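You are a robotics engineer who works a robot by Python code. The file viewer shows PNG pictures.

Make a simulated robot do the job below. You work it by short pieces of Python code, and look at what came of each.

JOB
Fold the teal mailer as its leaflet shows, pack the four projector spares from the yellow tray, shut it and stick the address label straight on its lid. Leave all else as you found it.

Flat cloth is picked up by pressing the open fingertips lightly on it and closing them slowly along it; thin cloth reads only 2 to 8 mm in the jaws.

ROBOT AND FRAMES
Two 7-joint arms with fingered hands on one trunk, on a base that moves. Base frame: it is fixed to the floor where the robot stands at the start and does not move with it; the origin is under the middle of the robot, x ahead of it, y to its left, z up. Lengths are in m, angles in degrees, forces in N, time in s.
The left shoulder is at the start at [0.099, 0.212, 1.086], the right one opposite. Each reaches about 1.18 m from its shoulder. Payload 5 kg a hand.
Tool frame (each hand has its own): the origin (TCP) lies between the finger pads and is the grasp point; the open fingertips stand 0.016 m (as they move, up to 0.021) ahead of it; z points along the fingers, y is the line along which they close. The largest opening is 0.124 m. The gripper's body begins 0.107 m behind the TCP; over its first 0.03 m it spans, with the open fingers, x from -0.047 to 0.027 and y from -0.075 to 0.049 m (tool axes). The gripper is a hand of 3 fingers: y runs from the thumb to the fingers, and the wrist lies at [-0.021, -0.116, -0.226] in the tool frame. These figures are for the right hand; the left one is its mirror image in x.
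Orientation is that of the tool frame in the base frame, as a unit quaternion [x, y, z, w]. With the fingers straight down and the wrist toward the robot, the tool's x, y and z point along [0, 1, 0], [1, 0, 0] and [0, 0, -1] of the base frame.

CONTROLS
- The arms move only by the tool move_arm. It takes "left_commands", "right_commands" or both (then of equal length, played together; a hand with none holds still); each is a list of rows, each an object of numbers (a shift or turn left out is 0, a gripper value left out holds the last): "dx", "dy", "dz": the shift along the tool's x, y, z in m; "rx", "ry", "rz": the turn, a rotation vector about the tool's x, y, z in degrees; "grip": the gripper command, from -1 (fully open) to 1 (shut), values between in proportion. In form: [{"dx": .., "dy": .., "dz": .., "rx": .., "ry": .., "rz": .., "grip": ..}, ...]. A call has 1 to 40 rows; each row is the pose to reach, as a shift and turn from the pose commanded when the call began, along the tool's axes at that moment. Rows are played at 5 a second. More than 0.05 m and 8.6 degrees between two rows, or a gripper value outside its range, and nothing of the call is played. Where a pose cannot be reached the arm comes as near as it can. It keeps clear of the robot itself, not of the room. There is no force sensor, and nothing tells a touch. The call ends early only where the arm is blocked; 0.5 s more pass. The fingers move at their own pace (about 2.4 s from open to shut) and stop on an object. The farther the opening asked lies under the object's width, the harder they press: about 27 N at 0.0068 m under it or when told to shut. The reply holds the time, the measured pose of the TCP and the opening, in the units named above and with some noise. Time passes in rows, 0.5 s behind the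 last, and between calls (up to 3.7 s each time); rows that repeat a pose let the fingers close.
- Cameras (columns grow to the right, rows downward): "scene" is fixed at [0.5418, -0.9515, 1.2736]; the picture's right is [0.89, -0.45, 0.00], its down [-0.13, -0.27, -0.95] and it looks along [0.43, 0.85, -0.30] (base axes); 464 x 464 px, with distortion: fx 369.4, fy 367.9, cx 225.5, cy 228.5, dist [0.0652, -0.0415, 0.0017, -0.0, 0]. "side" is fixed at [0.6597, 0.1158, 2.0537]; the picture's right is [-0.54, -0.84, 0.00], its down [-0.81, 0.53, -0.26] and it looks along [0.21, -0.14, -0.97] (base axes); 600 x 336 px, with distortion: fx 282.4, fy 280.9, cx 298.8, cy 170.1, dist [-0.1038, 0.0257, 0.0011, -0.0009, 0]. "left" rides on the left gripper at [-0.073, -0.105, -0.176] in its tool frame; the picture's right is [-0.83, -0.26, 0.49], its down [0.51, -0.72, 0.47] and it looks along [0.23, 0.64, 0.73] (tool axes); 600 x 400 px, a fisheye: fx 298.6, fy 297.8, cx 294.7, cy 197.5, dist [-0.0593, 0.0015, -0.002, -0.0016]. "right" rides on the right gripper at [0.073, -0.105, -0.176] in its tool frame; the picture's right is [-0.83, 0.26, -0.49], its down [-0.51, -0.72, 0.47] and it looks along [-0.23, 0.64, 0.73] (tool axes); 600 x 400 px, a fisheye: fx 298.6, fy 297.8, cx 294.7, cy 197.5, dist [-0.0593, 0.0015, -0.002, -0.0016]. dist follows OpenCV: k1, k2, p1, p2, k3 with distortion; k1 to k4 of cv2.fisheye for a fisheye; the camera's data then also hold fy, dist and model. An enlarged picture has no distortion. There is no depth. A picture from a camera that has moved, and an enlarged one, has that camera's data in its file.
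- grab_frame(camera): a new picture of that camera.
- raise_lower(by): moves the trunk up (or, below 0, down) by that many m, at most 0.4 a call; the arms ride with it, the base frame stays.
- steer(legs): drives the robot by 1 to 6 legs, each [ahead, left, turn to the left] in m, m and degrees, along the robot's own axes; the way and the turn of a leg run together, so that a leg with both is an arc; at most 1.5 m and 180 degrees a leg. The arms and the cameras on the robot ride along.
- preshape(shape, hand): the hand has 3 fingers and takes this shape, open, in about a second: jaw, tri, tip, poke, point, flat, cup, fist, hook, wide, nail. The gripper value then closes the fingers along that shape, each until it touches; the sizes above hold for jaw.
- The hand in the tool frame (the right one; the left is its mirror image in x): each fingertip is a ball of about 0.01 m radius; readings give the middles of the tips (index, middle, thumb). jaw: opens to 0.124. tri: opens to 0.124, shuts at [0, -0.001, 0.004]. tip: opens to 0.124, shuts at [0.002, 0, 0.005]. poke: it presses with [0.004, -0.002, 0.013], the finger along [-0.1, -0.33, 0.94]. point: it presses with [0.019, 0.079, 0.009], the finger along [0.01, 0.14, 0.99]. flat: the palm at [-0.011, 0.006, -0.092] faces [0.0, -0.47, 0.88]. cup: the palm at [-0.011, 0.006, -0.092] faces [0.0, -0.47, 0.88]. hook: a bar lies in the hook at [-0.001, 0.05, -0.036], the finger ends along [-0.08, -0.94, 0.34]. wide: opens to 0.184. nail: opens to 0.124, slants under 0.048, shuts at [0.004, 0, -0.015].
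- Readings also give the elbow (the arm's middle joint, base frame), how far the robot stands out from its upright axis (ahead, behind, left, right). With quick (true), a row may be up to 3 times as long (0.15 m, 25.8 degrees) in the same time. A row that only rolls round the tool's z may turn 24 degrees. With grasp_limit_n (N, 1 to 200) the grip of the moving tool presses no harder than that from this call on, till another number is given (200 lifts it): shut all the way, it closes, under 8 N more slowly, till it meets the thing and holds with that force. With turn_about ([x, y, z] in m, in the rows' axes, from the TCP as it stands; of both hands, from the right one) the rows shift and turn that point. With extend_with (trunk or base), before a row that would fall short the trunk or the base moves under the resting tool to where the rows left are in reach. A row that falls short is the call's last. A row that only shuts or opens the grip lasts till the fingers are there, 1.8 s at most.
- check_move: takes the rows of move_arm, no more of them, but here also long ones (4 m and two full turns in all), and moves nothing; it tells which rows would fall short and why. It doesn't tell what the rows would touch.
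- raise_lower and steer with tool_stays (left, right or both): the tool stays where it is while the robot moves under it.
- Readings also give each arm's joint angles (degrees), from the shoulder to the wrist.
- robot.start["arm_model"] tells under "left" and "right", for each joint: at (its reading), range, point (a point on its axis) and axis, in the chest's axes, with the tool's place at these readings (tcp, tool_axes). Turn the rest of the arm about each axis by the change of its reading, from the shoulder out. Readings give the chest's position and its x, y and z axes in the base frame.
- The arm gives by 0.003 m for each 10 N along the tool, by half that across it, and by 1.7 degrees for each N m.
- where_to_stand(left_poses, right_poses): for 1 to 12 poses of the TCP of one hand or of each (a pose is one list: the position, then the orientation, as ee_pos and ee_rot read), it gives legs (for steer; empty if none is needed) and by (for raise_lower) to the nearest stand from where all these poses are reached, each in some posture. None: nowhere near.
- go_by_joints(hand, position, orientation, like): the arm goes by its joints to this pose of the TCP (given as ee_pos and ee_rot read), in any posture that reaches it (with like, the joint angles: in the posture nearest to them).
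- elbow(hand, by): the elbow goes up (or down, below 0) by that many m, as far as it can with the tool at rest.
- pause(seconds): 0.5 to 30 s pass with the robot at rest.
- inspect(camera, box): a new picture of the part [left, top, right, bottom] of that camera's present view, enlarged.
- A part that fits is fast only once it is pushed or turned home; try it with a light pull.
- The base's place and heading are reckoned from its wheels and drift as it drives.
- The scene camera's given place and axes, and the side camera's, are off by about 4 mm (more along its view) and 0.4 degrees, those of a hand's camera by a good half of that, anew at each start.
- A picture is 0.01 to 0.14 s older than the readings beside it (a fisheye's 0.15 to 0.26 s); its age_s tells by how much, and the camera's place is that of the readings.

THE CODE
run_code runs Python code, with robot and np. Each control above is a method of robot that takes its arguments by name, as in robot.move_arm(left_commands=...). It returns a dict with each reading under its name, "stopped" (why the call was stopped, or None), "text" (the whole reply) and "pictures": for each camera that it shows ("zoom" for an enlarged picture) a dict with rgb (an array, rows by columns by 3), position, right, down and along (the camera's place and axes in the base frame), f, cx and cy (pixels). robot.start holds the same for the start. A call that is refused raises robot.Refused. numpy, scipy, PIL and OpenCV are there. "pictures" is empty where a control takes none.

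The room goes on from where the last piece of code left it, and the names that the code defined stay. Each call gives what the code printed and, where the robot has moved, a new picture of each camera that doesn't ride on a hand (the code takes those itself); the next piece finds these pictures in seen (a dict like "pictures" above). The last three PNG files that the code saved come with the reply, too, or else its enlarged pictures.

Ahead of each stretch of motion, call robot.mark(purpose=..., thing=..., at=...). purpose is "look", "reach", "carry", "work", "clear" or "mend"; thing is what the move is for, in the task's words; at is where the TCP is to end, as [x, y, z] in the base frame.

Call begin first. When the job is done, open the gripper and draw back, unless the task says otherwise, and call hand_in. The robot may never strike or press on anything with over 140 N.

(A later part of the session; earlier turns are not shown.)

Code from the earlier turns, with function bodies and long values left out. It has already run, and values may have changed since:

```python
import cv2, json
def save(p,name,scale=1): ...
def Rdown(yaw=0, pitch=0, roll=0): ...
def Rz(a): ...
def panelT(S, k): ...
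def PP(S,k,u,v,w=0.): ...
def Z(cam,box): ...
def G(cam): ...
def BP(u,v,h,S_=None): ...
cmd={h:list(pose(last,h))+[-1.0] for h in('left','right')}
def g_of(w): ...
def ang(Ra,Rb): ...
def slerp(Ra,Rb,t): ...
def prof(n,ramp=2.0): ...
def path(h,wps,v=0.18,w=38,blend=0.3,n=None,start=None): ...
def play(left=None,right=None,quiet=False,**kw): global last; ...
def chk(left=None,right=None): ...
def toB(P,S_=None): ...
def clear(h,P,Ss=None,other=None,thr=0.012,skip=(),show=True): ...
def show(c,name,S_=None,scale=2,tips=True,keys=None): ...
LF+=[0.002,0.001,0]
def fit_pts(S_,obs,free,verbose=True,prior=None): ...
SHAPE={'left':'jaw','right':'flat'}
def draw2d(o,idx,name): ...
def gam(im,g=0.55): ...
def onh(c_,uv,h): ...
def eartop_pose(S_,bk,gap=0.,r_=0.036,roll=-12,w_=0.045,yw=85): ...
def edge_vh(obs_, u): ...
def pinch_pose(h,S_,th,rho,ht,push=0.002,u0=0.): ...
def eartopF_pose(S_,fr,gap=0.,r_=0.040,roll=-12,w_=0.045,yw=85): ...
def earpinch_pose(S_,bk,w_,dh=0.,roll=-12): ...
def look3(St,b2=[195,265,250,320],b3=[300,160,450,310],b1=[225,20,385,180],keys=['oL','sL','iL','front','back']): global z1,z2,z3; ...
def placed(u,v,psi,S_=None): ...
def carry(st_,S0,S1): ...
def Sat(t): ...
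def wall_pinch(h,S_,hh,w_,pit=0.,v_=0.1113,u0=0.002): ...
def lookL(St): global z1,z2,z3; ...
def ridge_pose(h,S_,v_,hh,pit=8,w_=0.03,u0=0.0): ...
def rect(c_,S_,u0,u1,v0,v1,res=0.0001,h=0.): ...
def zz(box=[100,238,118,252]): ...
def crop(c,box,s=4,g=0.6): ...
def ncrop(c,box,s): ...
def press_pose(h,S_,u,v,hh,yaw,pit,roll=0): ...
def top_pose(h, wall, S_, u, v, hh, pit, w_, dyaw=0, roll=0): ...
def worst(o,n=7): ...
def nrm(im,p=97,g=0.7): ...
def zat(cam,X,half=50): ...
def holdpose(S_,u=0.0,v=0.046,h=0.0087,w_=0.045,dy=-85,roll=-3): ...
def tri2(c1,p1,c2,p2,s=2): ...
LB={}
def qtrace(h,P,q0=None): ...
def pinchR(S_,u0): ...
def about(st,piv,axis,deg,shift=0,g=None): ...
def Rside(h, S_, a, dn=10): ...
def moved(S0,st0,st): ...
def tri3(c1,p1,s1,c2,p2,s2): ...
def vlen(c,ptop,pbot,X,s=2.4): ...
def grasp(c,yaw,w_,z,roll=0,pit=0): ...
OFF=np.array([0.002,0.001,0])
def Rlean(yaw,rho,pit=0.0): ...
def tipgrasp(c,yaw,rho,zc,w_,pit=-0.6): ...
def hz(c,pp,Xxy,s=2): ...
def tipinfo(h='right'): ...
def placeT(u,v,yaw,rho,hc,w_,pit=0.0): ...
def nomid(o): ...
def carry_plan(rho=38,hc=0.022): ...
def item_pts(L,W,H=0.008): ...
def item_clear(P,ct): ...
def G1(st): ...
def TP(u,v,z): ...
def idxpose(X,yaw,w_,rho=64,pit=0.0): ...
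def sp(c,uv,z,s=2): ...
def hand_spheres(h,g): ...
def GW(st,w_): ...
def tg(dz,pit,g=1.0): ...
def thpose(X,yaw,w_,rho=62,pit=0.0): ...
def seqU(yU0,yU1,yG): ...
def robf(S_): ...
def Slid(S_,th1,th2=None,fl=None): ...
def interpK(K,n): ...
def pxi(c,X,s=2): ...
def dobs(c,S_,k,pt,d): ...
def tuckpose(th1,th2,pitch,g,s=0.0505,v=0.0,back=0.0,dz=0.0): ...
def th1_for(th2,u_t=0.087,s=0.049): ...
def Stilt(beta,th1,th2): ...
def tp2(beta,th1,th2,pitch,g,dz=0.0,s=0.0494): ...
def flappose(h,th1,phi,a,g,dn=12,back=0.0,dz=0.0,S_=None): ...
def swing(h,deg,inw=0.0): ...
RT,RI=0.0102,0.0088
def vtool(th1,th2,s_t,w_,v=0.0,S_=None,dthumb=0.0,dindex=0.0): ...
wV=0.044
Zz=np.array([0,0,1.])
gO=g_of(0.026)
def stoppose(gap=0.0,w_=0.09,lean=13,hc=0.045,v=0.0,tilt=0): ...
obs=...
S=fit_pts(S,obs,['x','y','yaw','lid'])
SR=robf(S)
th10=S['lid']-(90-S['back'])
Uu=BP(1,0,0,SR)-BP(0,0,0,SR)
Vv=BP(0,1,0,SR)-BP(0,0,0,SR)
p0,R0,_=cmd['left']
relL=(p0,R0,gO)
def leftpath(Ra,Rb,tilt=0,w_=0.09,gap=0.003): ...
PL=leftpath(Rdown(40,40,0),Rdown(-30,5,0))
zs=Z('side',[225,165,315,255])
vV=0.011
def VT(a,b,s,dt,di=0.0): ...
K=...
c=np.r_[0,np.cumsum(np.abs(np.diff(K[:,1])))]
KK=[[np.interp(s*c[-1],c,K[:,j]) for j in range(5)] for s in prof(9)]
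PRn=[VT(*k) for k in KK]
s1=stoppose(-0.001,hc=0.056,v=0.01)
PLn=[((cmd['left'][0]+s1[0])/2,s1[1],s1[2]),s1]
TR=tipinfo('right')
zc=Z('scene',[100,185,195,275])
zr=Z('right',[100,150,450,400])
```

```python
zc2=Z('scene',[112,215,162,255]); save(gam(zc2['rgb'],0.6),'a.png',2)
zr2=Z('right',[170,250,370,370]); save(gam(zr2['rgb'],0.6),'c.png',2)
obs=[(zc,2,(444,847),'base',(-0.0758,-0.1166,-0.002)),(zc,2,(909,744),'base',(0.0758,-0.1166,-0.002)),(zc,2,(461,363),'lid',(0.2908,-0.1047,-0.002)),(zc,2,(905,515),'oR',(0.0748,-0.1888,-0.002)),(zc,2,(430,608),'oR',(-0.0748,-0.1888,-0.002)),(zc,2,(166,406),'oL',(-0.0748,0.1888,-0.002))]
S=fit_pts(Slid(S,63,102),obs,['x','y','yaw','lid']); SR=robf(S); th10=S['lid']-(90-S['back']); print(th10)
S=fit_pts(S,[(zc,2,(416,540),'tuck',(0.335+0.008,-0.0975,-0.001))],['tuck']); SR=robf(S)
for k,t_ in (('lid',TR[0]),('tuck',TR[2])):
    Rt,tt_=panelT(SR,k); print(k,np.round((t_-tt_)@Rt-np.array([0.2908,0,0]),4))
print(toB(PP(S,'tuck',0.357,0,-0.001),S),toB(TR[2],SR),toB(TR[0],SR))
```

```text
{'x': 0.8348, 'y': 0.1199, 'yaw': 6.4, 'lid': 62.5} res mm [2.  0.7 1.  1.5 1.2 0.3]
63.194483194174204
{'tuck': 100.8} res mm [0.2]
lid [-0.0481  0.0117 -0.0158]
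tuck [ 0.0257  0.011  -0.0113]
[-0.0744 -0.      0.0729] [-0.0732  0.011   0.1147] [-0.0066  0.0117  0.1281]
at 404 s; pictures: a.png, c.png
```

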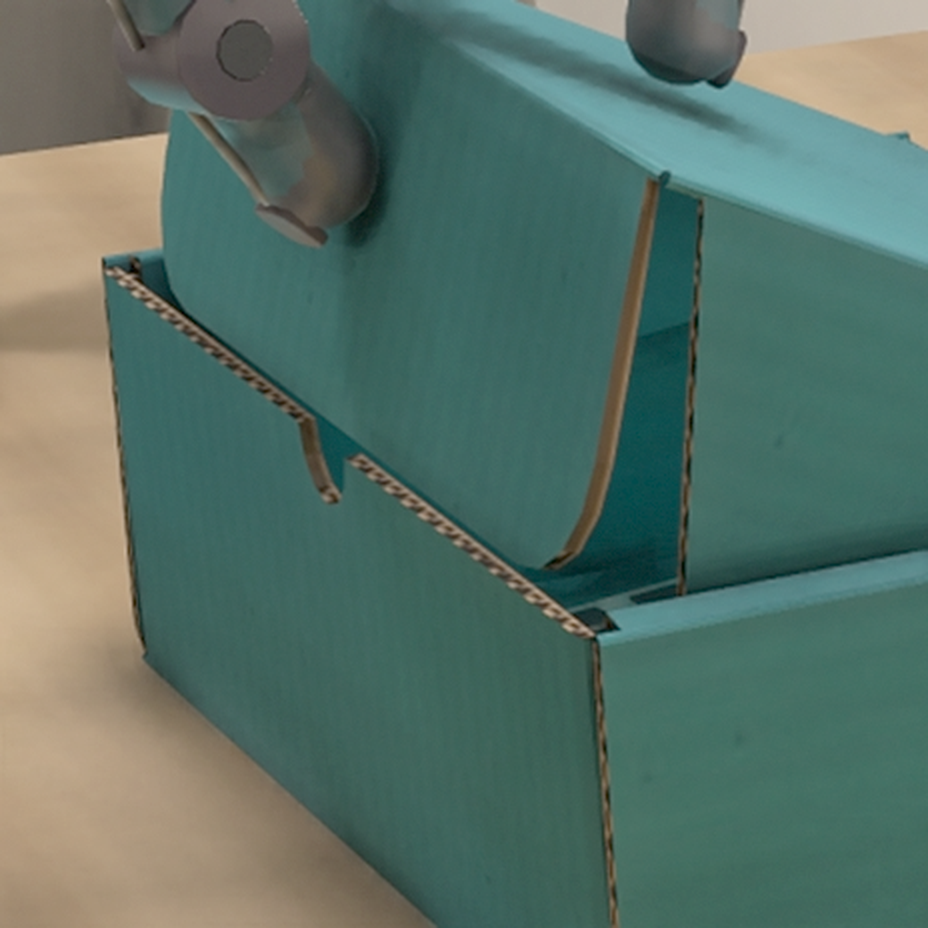

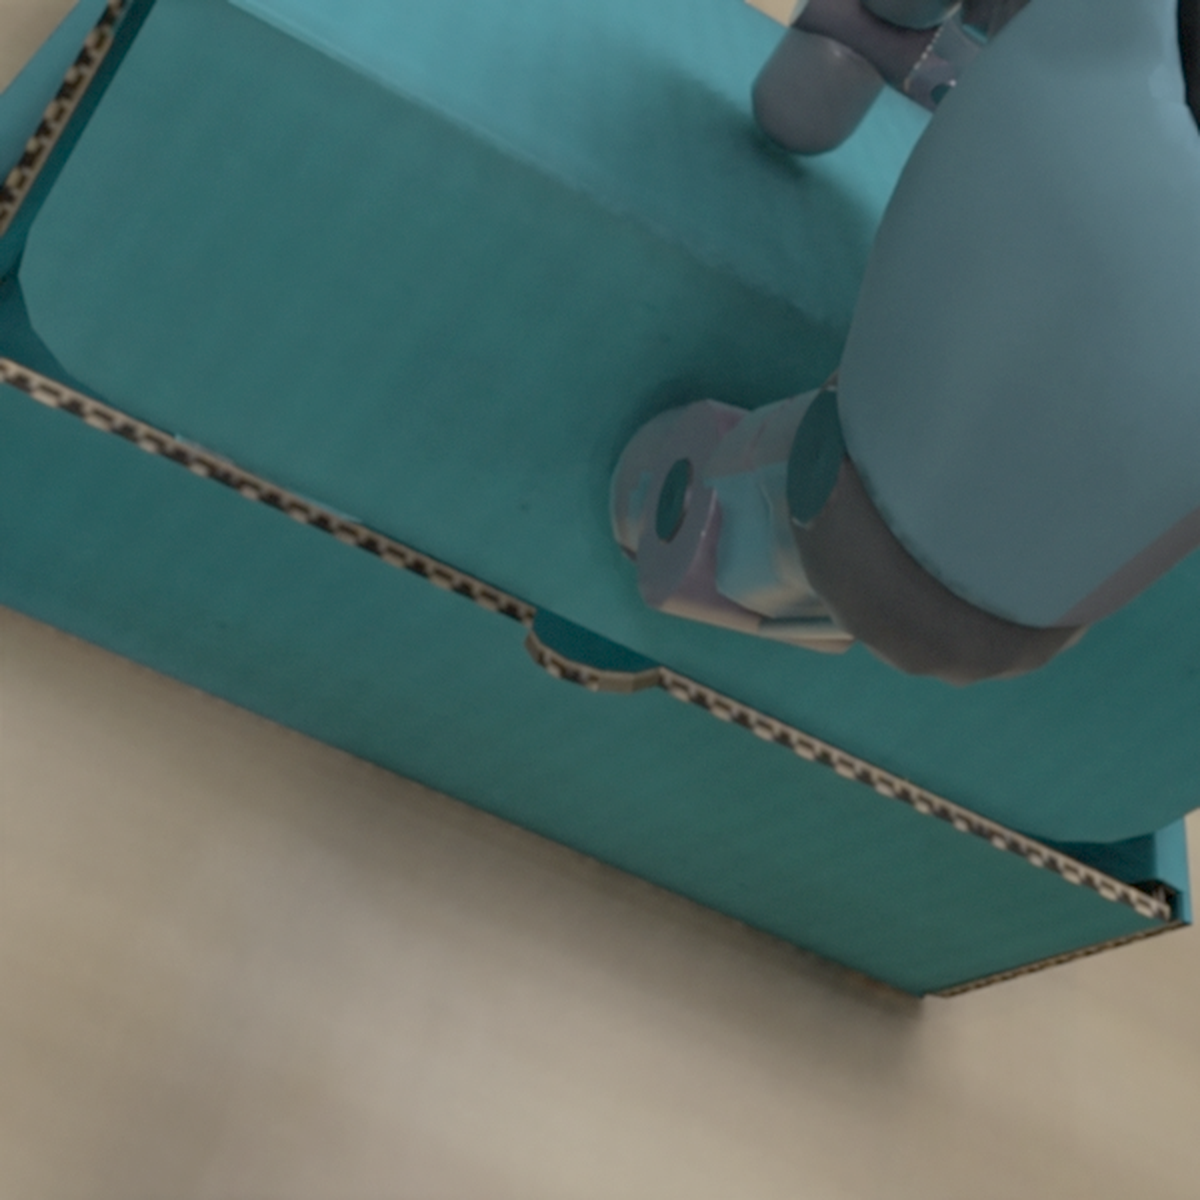

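```python
Hh=PP(SR,'lid',0.1461,0,-0.001)
p0,R0,g0=cmd['right']
st1=(p0+Uu*0.0025+Zz*0.0002,R0,g0)
P=[st1,st1]+[about(st1,Hh,-Vv,d_) for d_ in (1.2,3.5,6,8,9)]
play(right=P); TR=tipinfo('right')
zc=Z('scene',[100,185,195,275]); show(zc,'b.png',Slid(S,72,102),2,keys=['lid','tuck','front','oR'])
zr=Z('right',[100,150,450,400]); save(gam(zr['rgb'],0.7),'c.png',2)
```

```text
t 405.9 rows 7
right pos [0.793  0.1285 0.9616] err mm [-2.5  2.   0.9] deg [-0.1  0.   0.2] w 0.0418 q [66.0, 50.5, -60.0, 132.7, 10.3, -75.8, 66.0] 
   tips [[0.0008, 0.0324, 0.0045], [-0.0126, -0.0053, -0.0569], [0.0002, -0.0311, 0.0026]]
tips [0.8245 0.133  0.9693] [0.7652 0.1254 0.9478] dist 0.0635
at 406 s; pictures: scene, side, b.png, c.png
```

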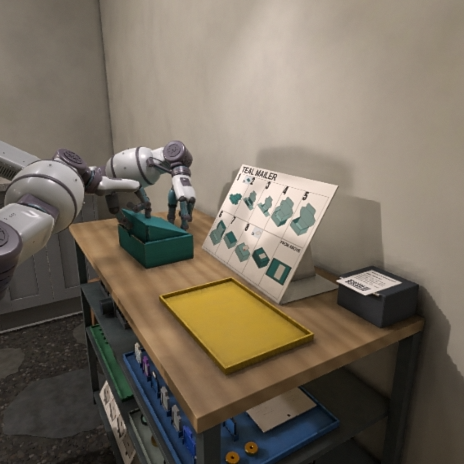

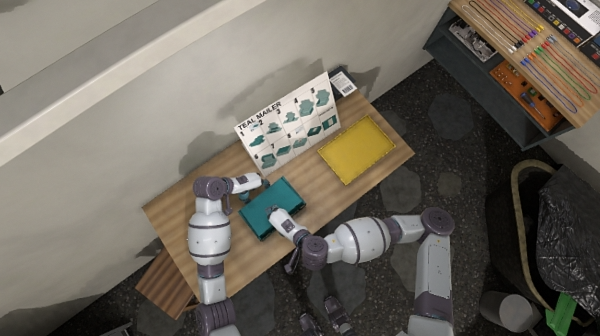

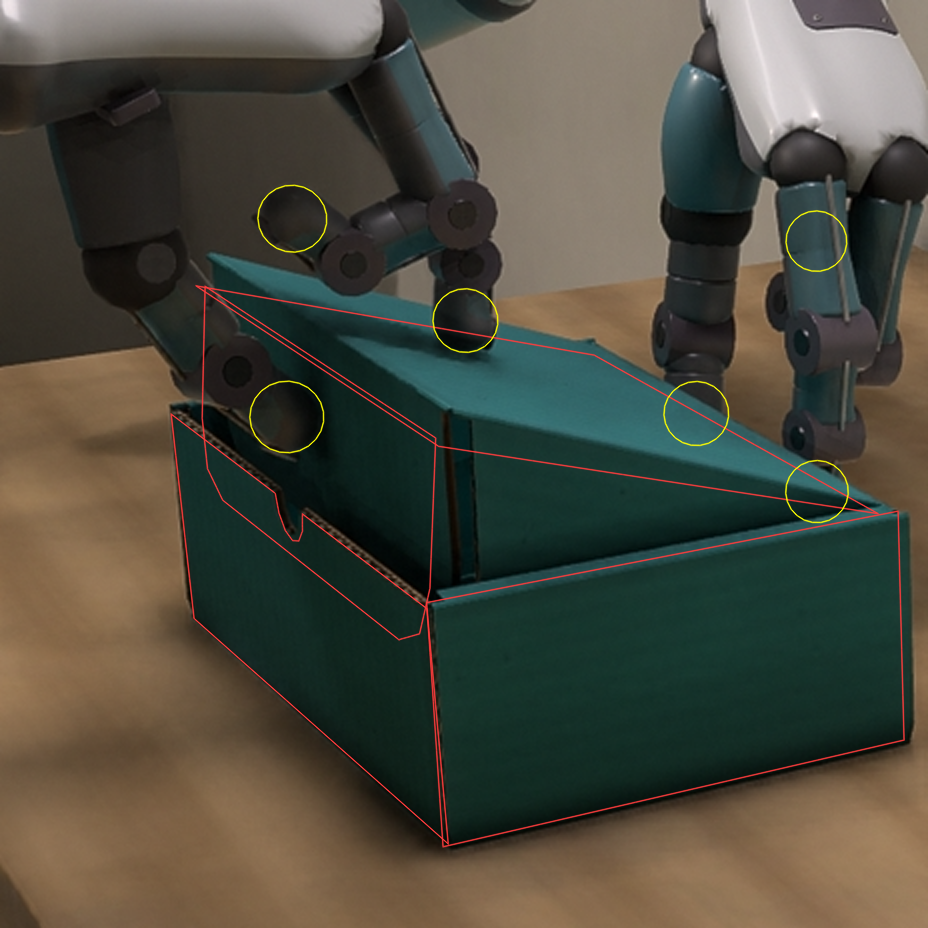

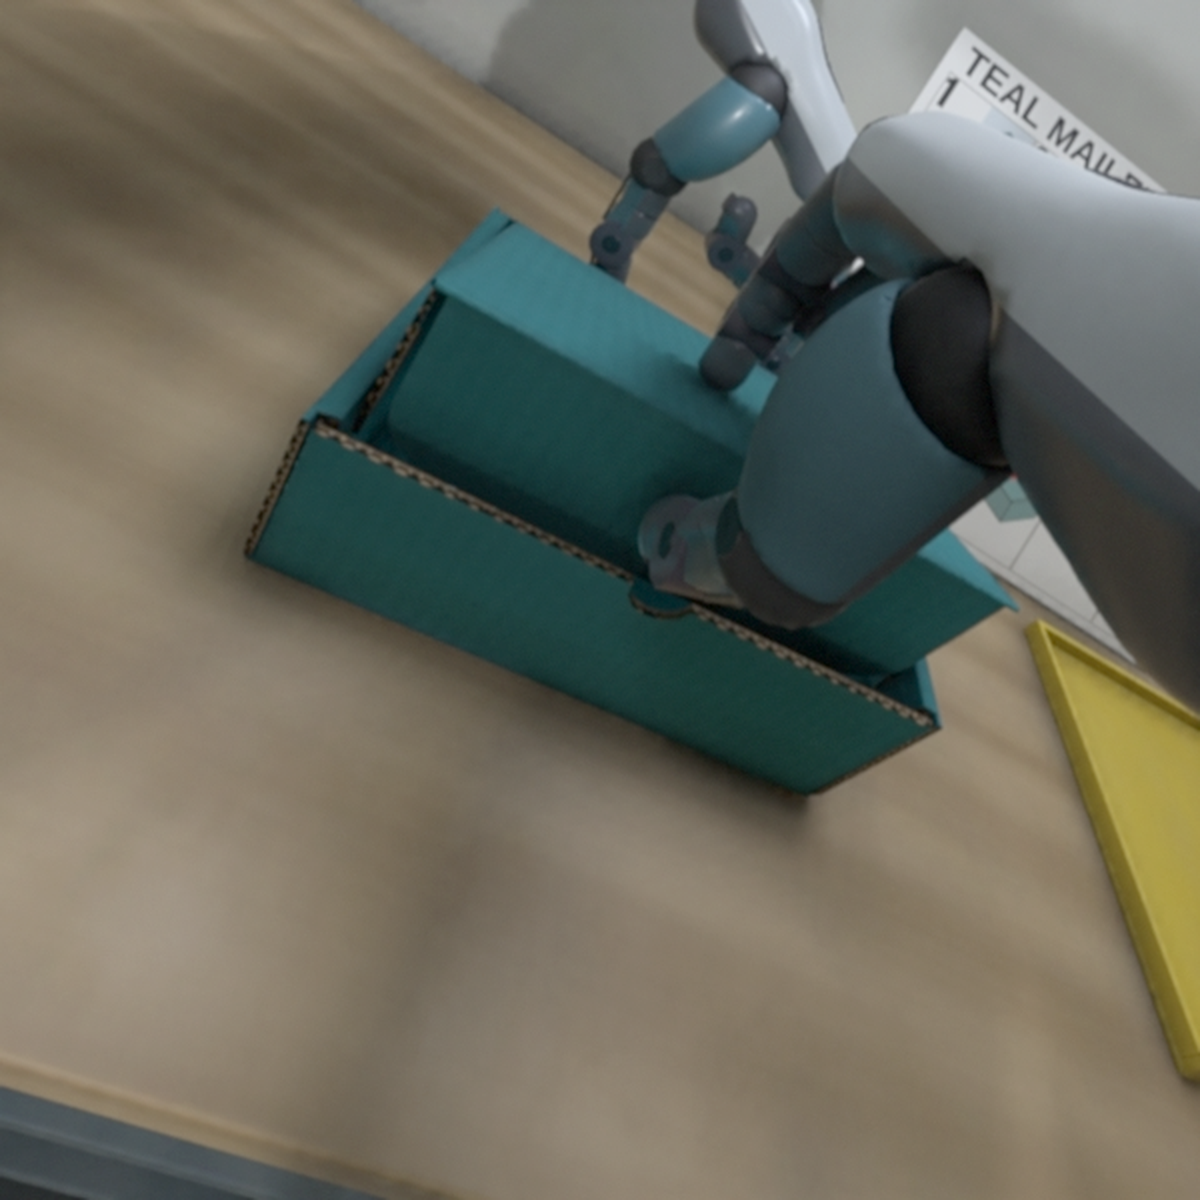

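```python
obs=[(zc,2,(449,846),'base',(-0.0758,-0.1166,-0.002)),(zc,2,(912,742),'base',(0.0758,-0.1166,-0.002)),(zc,2,(450,411),'lid',(0.2908,-0.1047,-0.002)),(zc,2,(208,255),'lid',(0.2908,0.1047,-0.002)),(zc,2,(908,514),'oR',(0.0748,-0.1888,-0.002)),(zc,2,(435,607),'oR',(-0.0748,-0.1888,-0.002)),(zc,2,(168,405),'oL',(-0.0748,0.1888,-0.002))]
S=fit_pts(Slid(S,68,114),obs,['x','y','yaw','lid']); SR=robf(S); th10=S['lid']-(90-S['back']); print(th10)
Rt,tt_=panelT(SR,'lid'); q=(TR[0]-tt_)@Rt-np.array([0.1461,0,0]); print(q)
p0,R0,g0=cmd['right']; pit0=np.degrees(np.arcsin(R0[2,1])); print(pit0)
def presspose(th1,r,pit,dz=0.0,v=0.012,w_=wV):
    X=PP(Slid(SR,th1),'lid',0.1461+r,v,-0.0025-RI); R=Rdown(SR['yaw'],pit,0)
    return (X-R@np.array([0.0008,w_/2+0.0096,0.0047])+np.array([0,0,dz]),R,g_of(w_))
print(presspose(th10,q[0],pit0)[0]-p0)
KP=[(th10+1.5,q[0],pit0-2,-0.0005),(th10+4,q[0],pit0-6,-0.001),(th10+8,q[0]+0.0005,pit0-11,-0.0015),(th10+12.5,q[0]+0.001,pit0-16,-0.002),(th10+17,q[0]+0.0015,pit0-20,-0.002),(88,q[0]+0.002,pit0-23,-0.002),(90,q[0]+0.002,pit0-24,-0.002),(90.5,q[0]+0.002,pit0-24,-0.002)]
P=[presspose(*k) for k in KP]; Ss=[Slid(SR,k[0],min(100,90+(90-k[0])*0.5)) for k in KP]
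print(np.round(KP,3)); print(worst(clear('right',P,Ss,other=[cmd['left']],thr=0.02,show=False),8))
```

```text
{'x': 0.8361, 'y': 0.1203, 'yaw': 6.5, 'lid': 68.2} res mm [1.9 1.  0.7 0.5 1.3 1.2 0.5]
68.83265106536733
[ 0.0955  0.0131 -0.0118]
21.57651240486688
[-0.0019  0.0011  0.001 ]
[[70.333  0.095 19.577 -0.   ]
 [72.833  0.095 15.577 -0.001]
 [76.833  0.096 10.577 -0.002]
 [81.333  0.096  5.577 -0.002]
 [85.833  0.097  1.577 -0.002]
 [88.     0.097 -1.423 -0.002]
 [90.     0.097 -2.423 -0.002]
 [90.5    0.097 -2.423 -0.002]]
tuck/thT -4@0, lid/idxT -2@3, lid/thT 5@3, lid/idx3 5@7, tuck/th3 7@0, front/thT 7@7, lid/idx2 10@7, lid/th3 12@2
at 406 s; pictures: none, as the robot has not moved
```

```python
robot.mark(purpose='work',thing='mailer lid (press it shut)',at=[float(x) for x in P[-1][0]])
play(right=P); TR=tipinfo('right'); TL=tipinfo('left')
print(toB(TR[0],SR))
zc=Z('scene',[100,185,195,275]); show(zc,'b.png',Slid(S,90,90),2,keys=['lid','front','oR'])
zr=Z('right',[100,150,450,400]); save(gam(zr['rgb'],0.7),'c.png',2)
```

```text
t 408.0 rows 8
right pos [0.781  0.1261 0.9405] err mm [-0.2 -0.1  2.2] deg [ 0.1 -0.4  0. ] w 0.0404 q [73.5, 46.3, -58.7, 124.6, 37.9, -86.8, 58.2] 
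   tips [[0.0009, 0.0302, 0.005], [-0.0126, -0.0053, -0.0569], [0.0001, -0.0329, 0.004]]
tips [0.8107 0.1304 0.9344] [0.7482 0.1225 0.9377] dist 0.0631
tips [0.9246 0.0856 0.9108] [0.9138 0.1935 0.9113] dist 0.1084
[-0.0262  0.0121  0.0809]
at 408 s; pictures: scene, side, b.png, c.png
```

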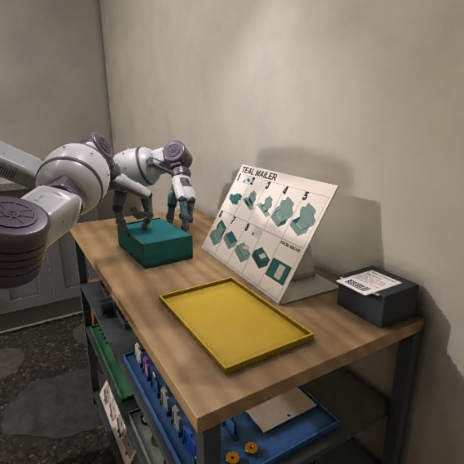

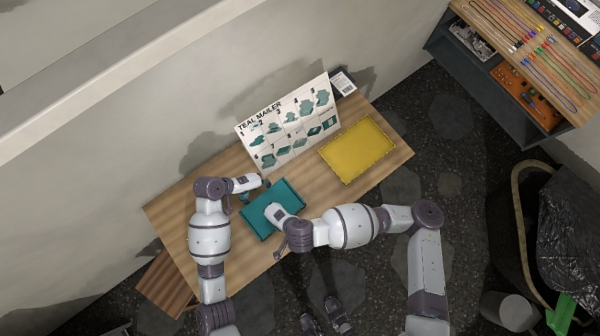

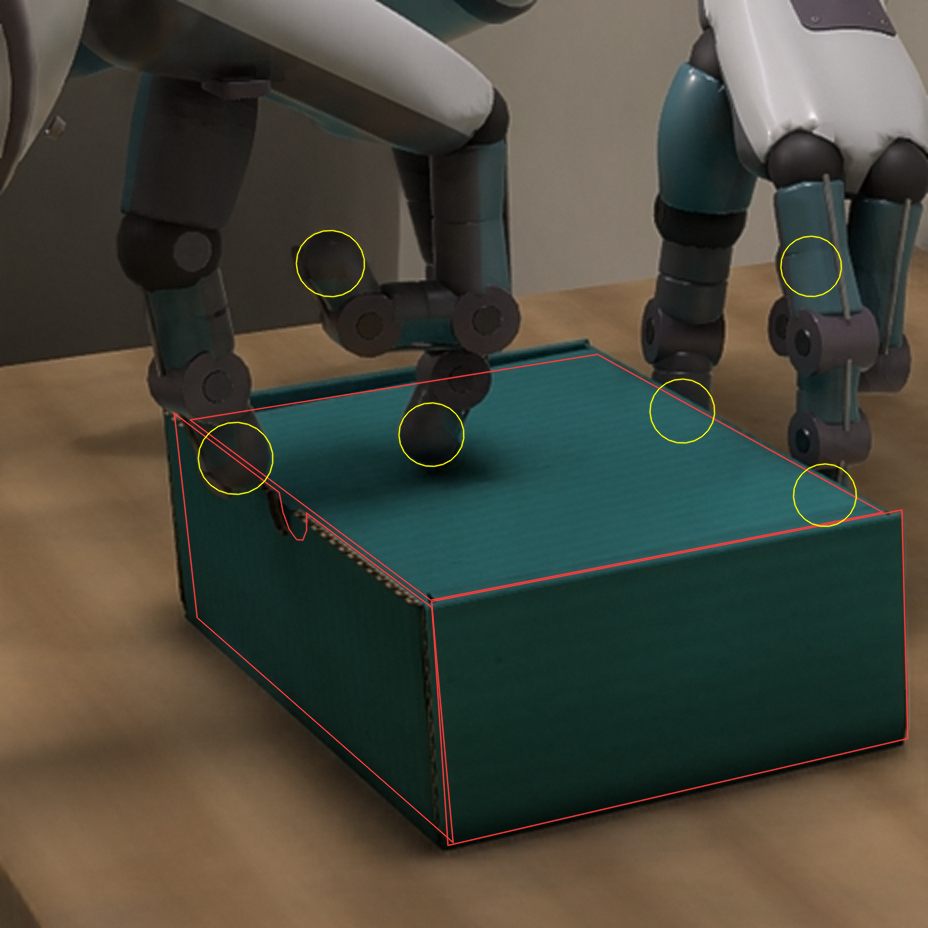

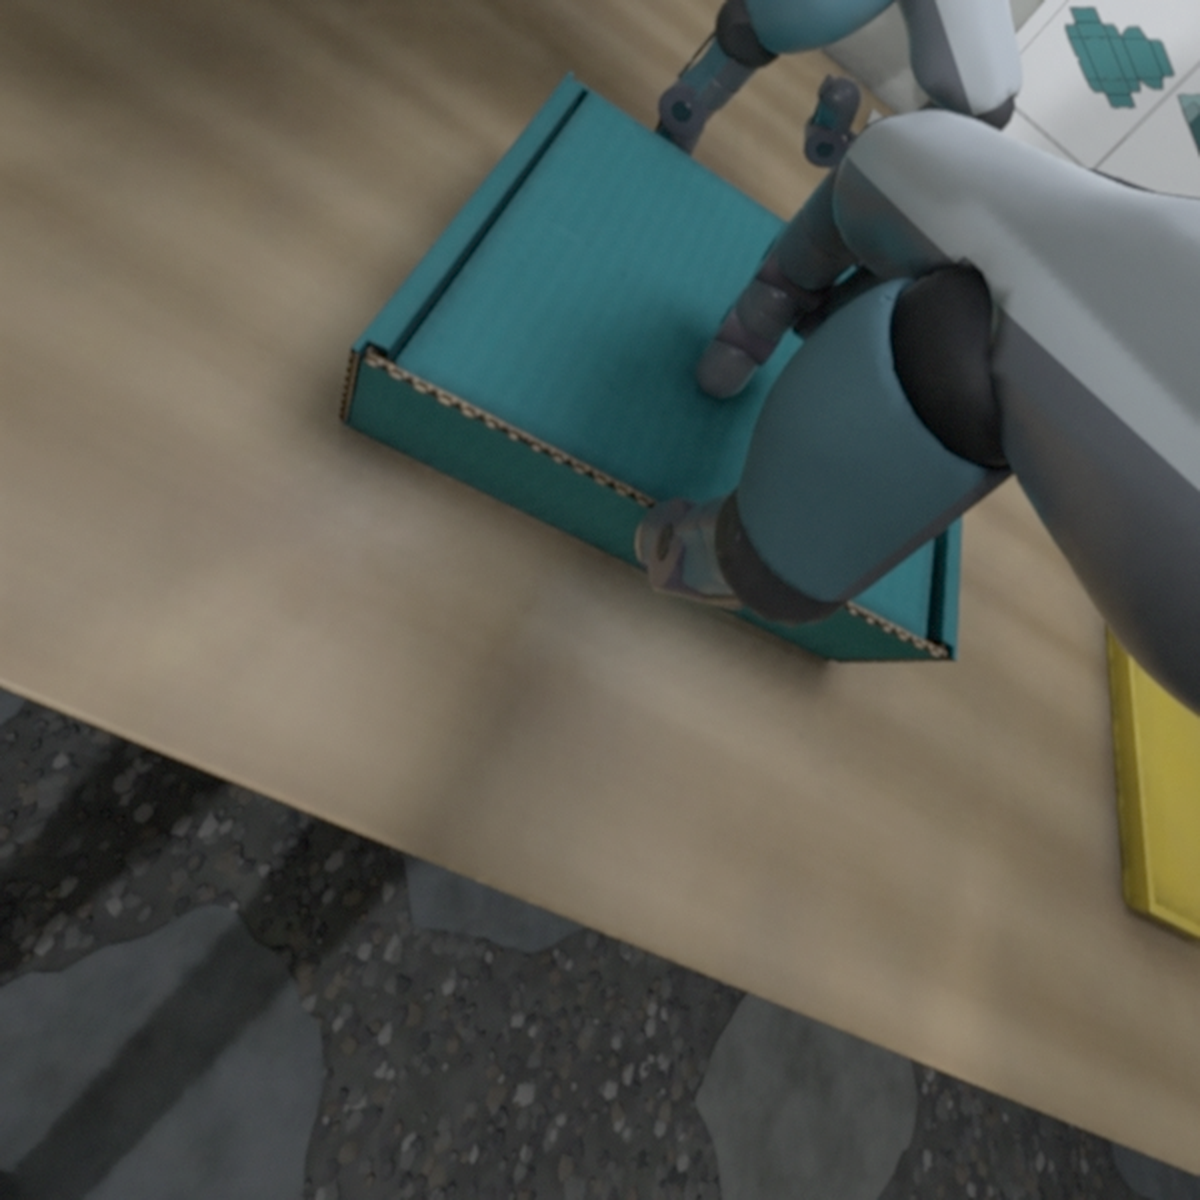

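```python
zlc=Z('scene',[330,255,410,315]); save(zlc,'a.png',2)
zls=Z('side',[320,60,375,105]); save(zls,'b.png',2)
z8=Z('scene',[228,235,298,295]); save(z8,'c.png',2)
print(LB, LF)
```

```text
{'FL': array([ 1.0789, -0.4177,  0.927 ]), 'FR': array([ 1.0842, -0.4931,  0.9267]), 'BR': array([ 1.1974, -0.4861,  0.9273]), 'BL': array([ 1.1912, -0.4121,  0.9284]), 'barR': array([ 1.109 , -0.5031,  0.9258]), 'barL': array([ 1.1027, -0.4041,  0.9258]), 'dispBR': array([ 1.2252, -0.5045,  0.9253])} [[ 0.9778  0.0755  0.8536]
 [ 1.1276  0.0821  1.1157]
 [ 1.137  -0.3349  1.1158]
 [ 0.9872 -0.3395  0.8583]]
at 408 s; pictures: a.png, b.png, c.png
```

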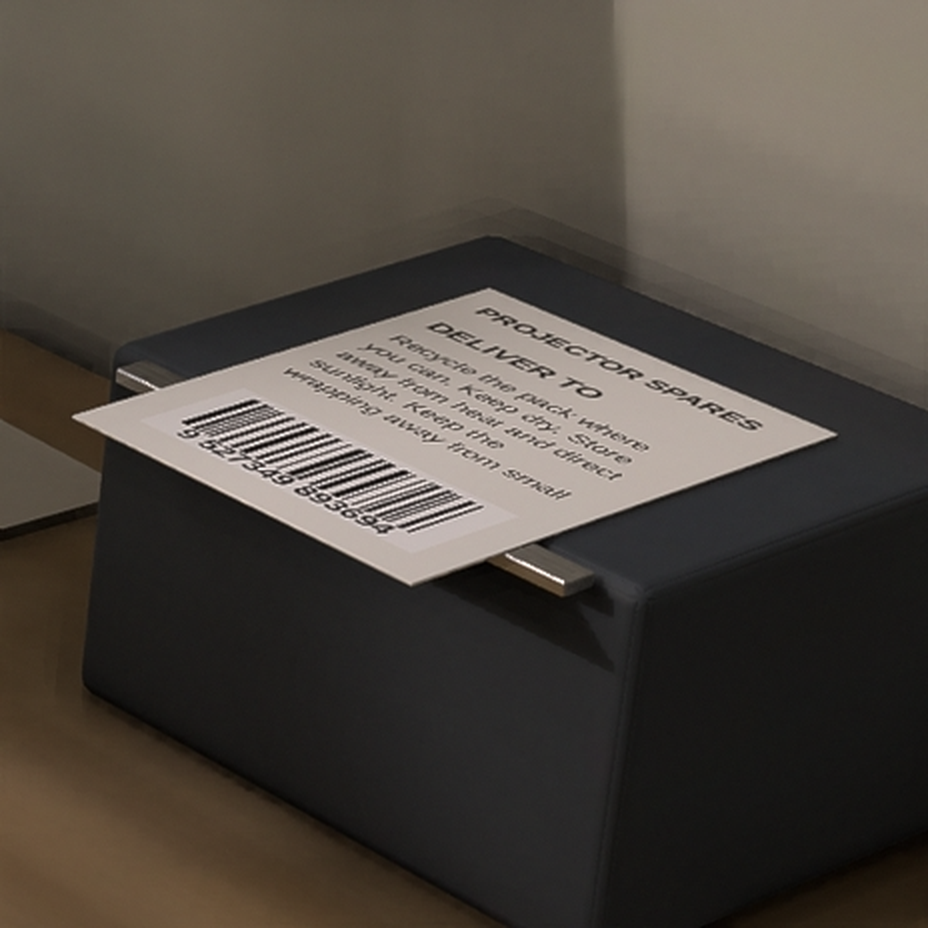

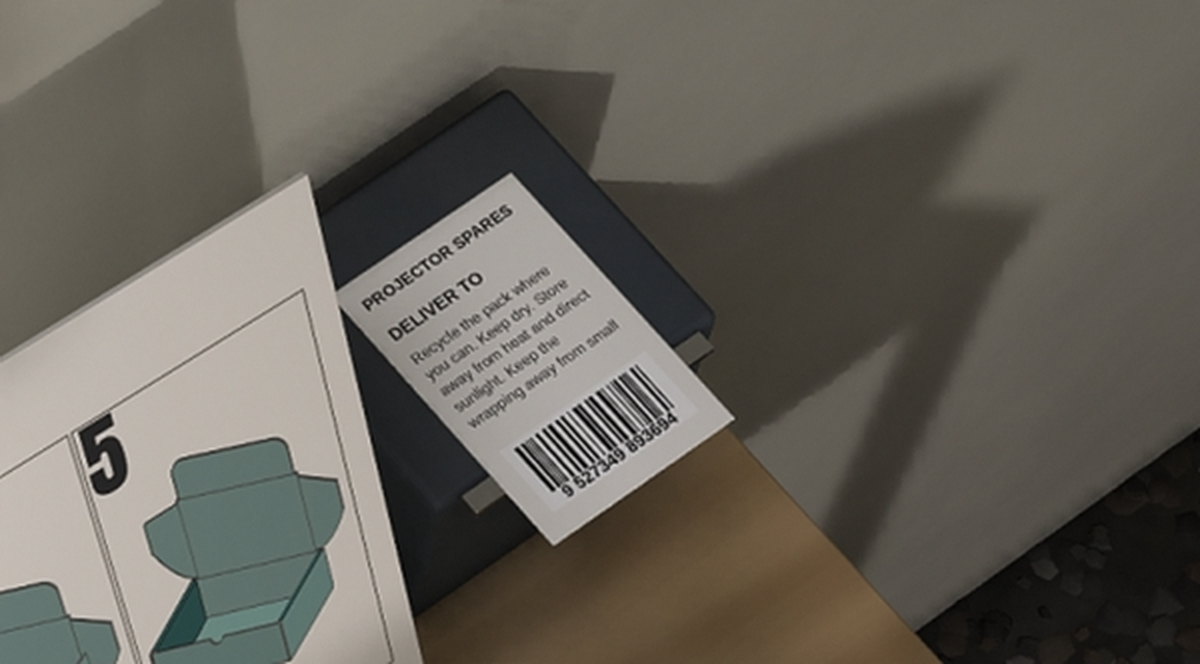

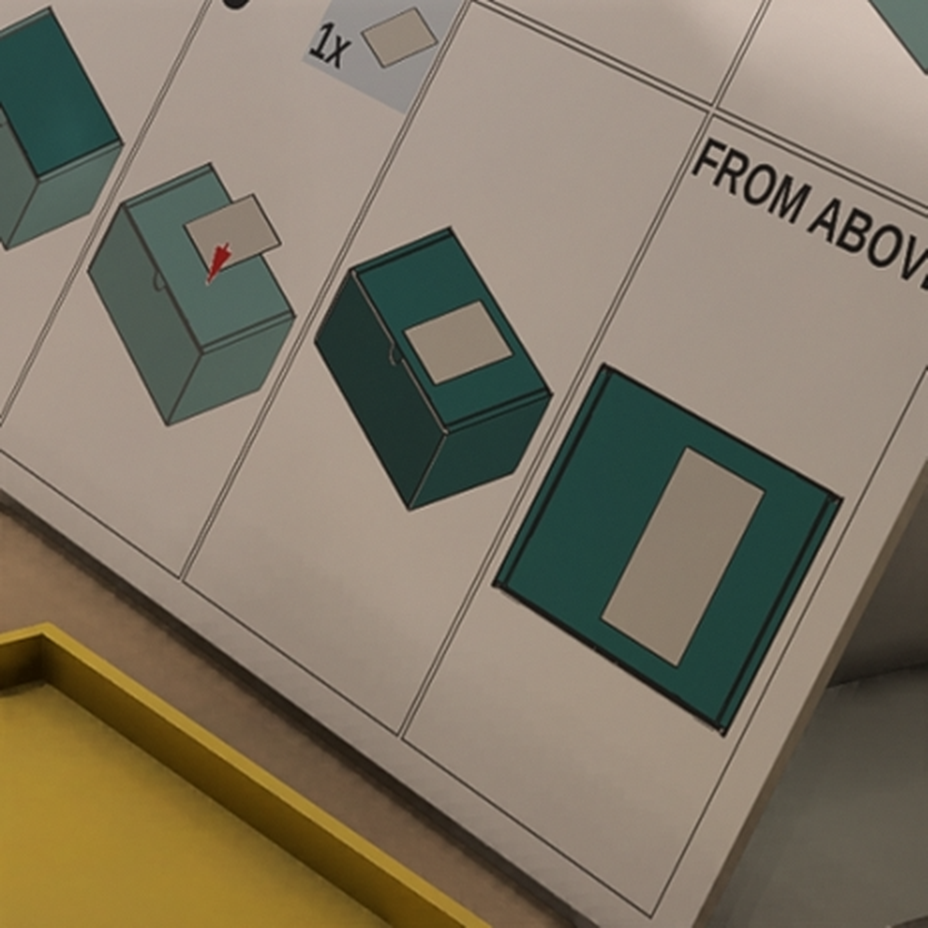

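```python
za=Z('side',[315,110,345,135]); save(za,'a.png',2)
src=np.float32([(604,365),(842,498),(724,735),(496,582)]); dst=np.float32([(-0.1166,0.076),(0.1166,0.076),(0.1166,-0.076),(-0.1166,-0.076)])
Hm=cv2.getPerspectiveTransform(src,dst)
lab=cv2.perspectiveTransform(np.float32([[(688,447),(764,490),(678,666),(601,619)]]),Hm)[0]; print(np.round(lab,4),lab.mean(0))
im=cv2.resize(z8['rgb'],None,fx=2,fy=2,interpolation=cv2.INTER_CUBIC)
M=np.array([[4000,0,600],[0,-4000,400],[0,0,1.]])@Hm
save(cv2.warpPerspective(gam(im,0.7),M,(1200,800)),'b.png')
```

```text
[[-0.0159  0.0575]
 [ 0.0577  0.0577]
 [ 0.0589 -0.0572]
 [-0.017  -0.0591]] [ 0.0209 -0.0003]
at 408 s; pictures: a.png, b.png
```

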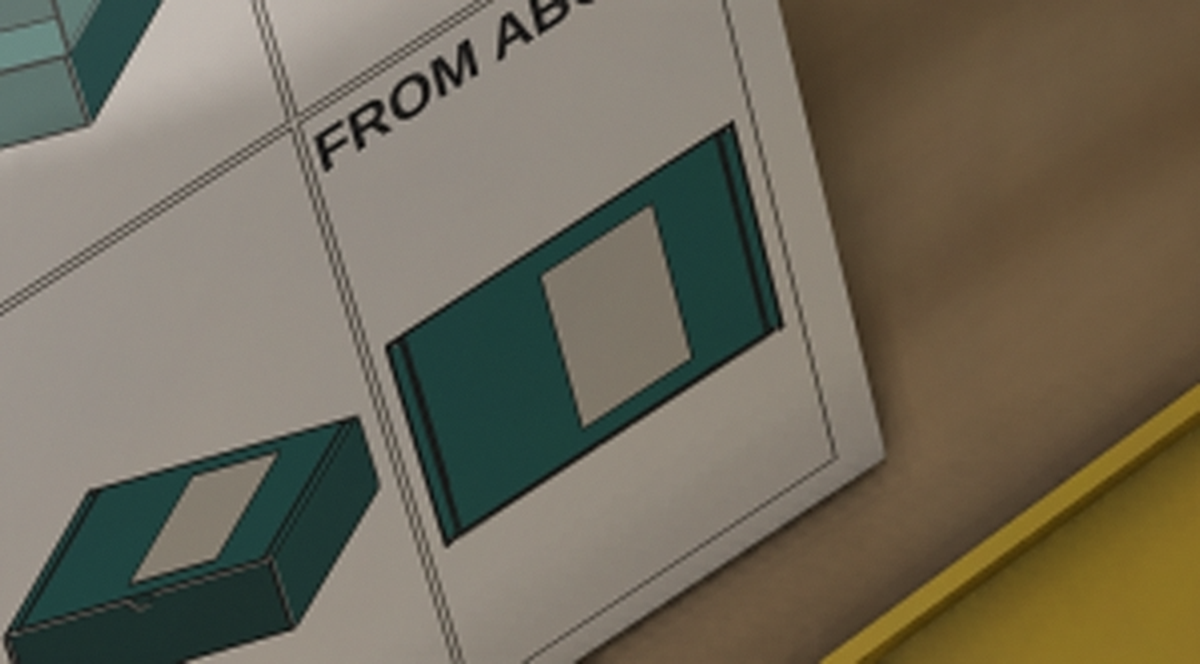

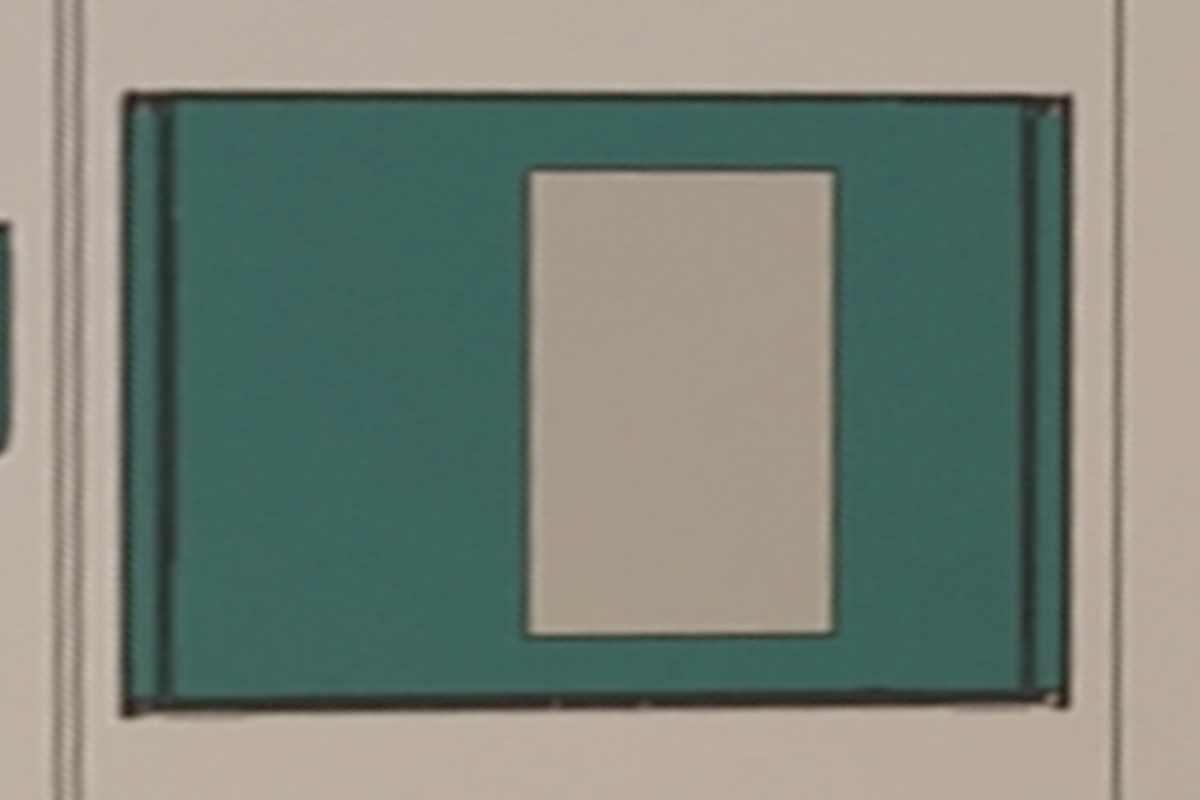

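```python
LBn={k:tri3(zls,a_,2,zlc,b_,2) for k,a_,b_ in [('FL',(553,546),(72,415)),('FR',(735,418),(411,585)),('BR',(512,172),(838,435)),('barR',(714,347),(565,591)),('barL',(475,514),(116,378))]}
for k,v in LBn.items(): print(k,np.round(v[0],4),round(v[1]*1000,1))
FLp,FRp,BRp=[LBn[k][0] for k in ('FL','FR','BR')]
yawL=np.degrees(np.arctan2(*(BRp-FRp)[[1,0]])); print(yawL,np.degrees(np.arctan2(*(FLp-FRp)[[1,0]]))-90,np.linalg.norm(BRp-FRp),np.linalg.norm(FLp-FRp))
def Rup(yaw,gam_,roll=0):
    z=np.array([np.cos(np.radians(gam_)),0,-np.sin(np.radians(gam_))]); y=np.array([-np.sin(np.radians(gam_)),0,-np.cos(np.radians(gam_))])
    return Rz(yaw)@np.c_[np.cross(y,z),y,z]@cv2.Rodrigues(np.array([0,0,np.radians(roll)]))[0]
SHAPE['right']='jaw'
eL=np.array([np.cos(np.radians(yawL)),np.sin(np.radians(yawL)),0])
XL=(FLp+FRp)/2+np.r_[OFF[:2],0]+eL*0.012
def labpose(back=0.0,w_=0.03,gam_=4,up=0.0,X=None):
    R=Rup(yawL,gam_); return ((XL if X is None else X)-R@np.array([-0.002,-0.0005,0.004+back])+Zz*up,R,g_of(w_))
p0,R0,g0=cmd['right']
upR=(p0+Zz*0.065-Uu*0.02,R0,g0)
fl=np.array([0,0.59,0.807]); 
def rollf(R,deg): return R@cv2.Rodrigues(fl*np.radians(deg))[0]
for sgn in (1,-1):
    Rm=rollf(R0,sgn*90); print(sgn,'y dir',np.round(Rm[:,1],2),'rest',ang(rollf(R0,sgn*180),labpose()[1]))
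    m1=(np.array([0.82,-0.10,1.04]),slerp(Rm,rollf(labpose()[1],-sgn*90),0.5),g_of(0.06))
    m2=(np.array([0.95,-0.40,0.99]),rollf(labpose(gam_=10)[1],-sgn*18),g_of(0.03))
    P=path('right',[m1,m2,labpose(0.05),labpose(0.012)],v=0.22,w=42,blend=0.4,start=(upR[0],upR[1],-1.0))
    Q,E=qtrace('right',P); print(len(P)); print(np.round(Q[::4]),np.round(Q[-1]),E.max(), np.round(np.abs(np.diff(Q,axis=0)).max(0)))
    print(worst(clear('right',P,Slid(SR,90,90),other=[cmd['left']],thr=0.05,show=False),10))
```

```text
FL [ 1.079  -0.4175  0.9272] 0.8
FR [ 1.0838 -0.4935  0.9271] 0.3
BR [ 1.1972 -0.4865  0.9273] 0.4
barR [ 1.1089 -0.5041  0.9251] 0.2
barL [ 1.1028 -0.4044  0.9243] 0.1
3.5280342497373645 3.5914109435379373 0.11367530760544385 0.07616979779315147
1 y dir [ 0.42 -0.77 -0.49] rest 16.356023502106233
25
[[ 76.  49. -54. 129.  44. -92.  62.]
 [ 66.  60. -42. 129.  47. -82.  86.]
 [ 54.  69. -31. 127.  50. -71. 112.]
 [ 42.  76. -22. 120.  53. -59. 138.]
 [ 37.  74. -16. 105.  61. -52. 154.]
 [ 45.  61. -12.  83.  65. -53. 162.]
 [ 62.  47. -15.  56.  64. -49. 155.]] [ 62.  47. -15.  56.  64. -49. 155.] 6.707195260313043e-06 [6. 5. 3. 9. 2. 3. 7.]
tray/mid1 5@22, tray/mid2 5@22, table/mid1 13@24, table/mid2 13@24, tray/idx1 15@22, tray/idx2 15@22, tray/palm 16@24, table/idx1 23@24, table/idx2 23@24, table/palm 34@24
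-1 y dir [ 0.24  0.84 -0.49] rest 16.34022560585996
25
[[  78.   48.  -56.  129.   44.  -92.   55.]
 [  83.   56.  -60.  128.   47.  -85.   22.]
 [  86.   65.  -64.  127.   49.  -75.  -13.]
 [  87.   74.  -68.  122.   52.  -61.  -52.]
 [  86.   79.  -72.  108.   61.  -46. -100.]
 [  85.   76.  -74.   84.   79.  -33. -159.]
 [ 106.   62. -110.   62.   90.  -15. -172.]] [ 106.   62. -110.   62.   90.  -15. -172.] 0.007827603902187655 [16.  5. 27.  8.  8. 12. 15.]
tray/mid1 5@22, tray/mid2 6@22, table/mid1 13@24, table/mid2 13@24, tray/idx1 14@22, tray/idx2 15@22, tray/palm 16@24, table/idx1 23@24, table/idx2 23@24, table/palm 34@24
at 408 s; pictures: none, as the robot has not moved
```

```python
SHAPE['right']='tip'
p0,R0,g0=cmd['right']; upR=(p0+Zz*0.065-Uu*0.02,R0,g0)
PR=path('right',[(p0+Zz*0.02,R0,g0),upR],v=0.12,blend=0.3,n=6)
pl,Rl,gl=cmd['left']
waitL2=(stoppose(0.012,w_=0.03,hc=0.125,v=-0.015)[0],Rl,g_of(0.03))
PL=path('left',[(pl+Uu*0.012+Zz*0.012,Rl,gl),waitL2],v=0.12,blend=0.3,n=6)
robot.mark(purpose='clear',thing='shut mailer',at=[float(x) for x in upR[0]])
play(left=PL,right=PR)
zc=Z('scene',[100,185,195,275]); save(zc,'b.png',2)
zr=Z('right',[100,100,450,400]); save(gam(zr['rgb'],0.7),'c.png',2)
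```

```text
t 410.3 rows 6
left pos [0.9368 0.1167 0.9847] err mm [-0.8 -0.8  2.3] deg [-0.1 -0.1 -0.2] w 0.0273 q [83.8, 3.6, -39.2, 62.1, 72.9, -91.7, -37.9] 
   tips [[-0.0014, 0.0246, 0.0054], [0.0128, -0.0028, -0.0559], [0.0001, -0.026, 0.0039]]
right pos [0.7604 0.1242 1.0031] err mm [-0.9  0.3 -0.2] deg [ 0.1 -0.1  0. ] w 0.0418 q [77.1, 46.7, -55.1, 129.0, 43.7, -93.3, 59.0] 
   tips [[0.0012, 0.031, 0.0047], [-0.0125, -0.0046, -0.058], [0.0001, -0.0329, 0.004]]
at 410 s; pictures: scene, side, b.png, c.png
```

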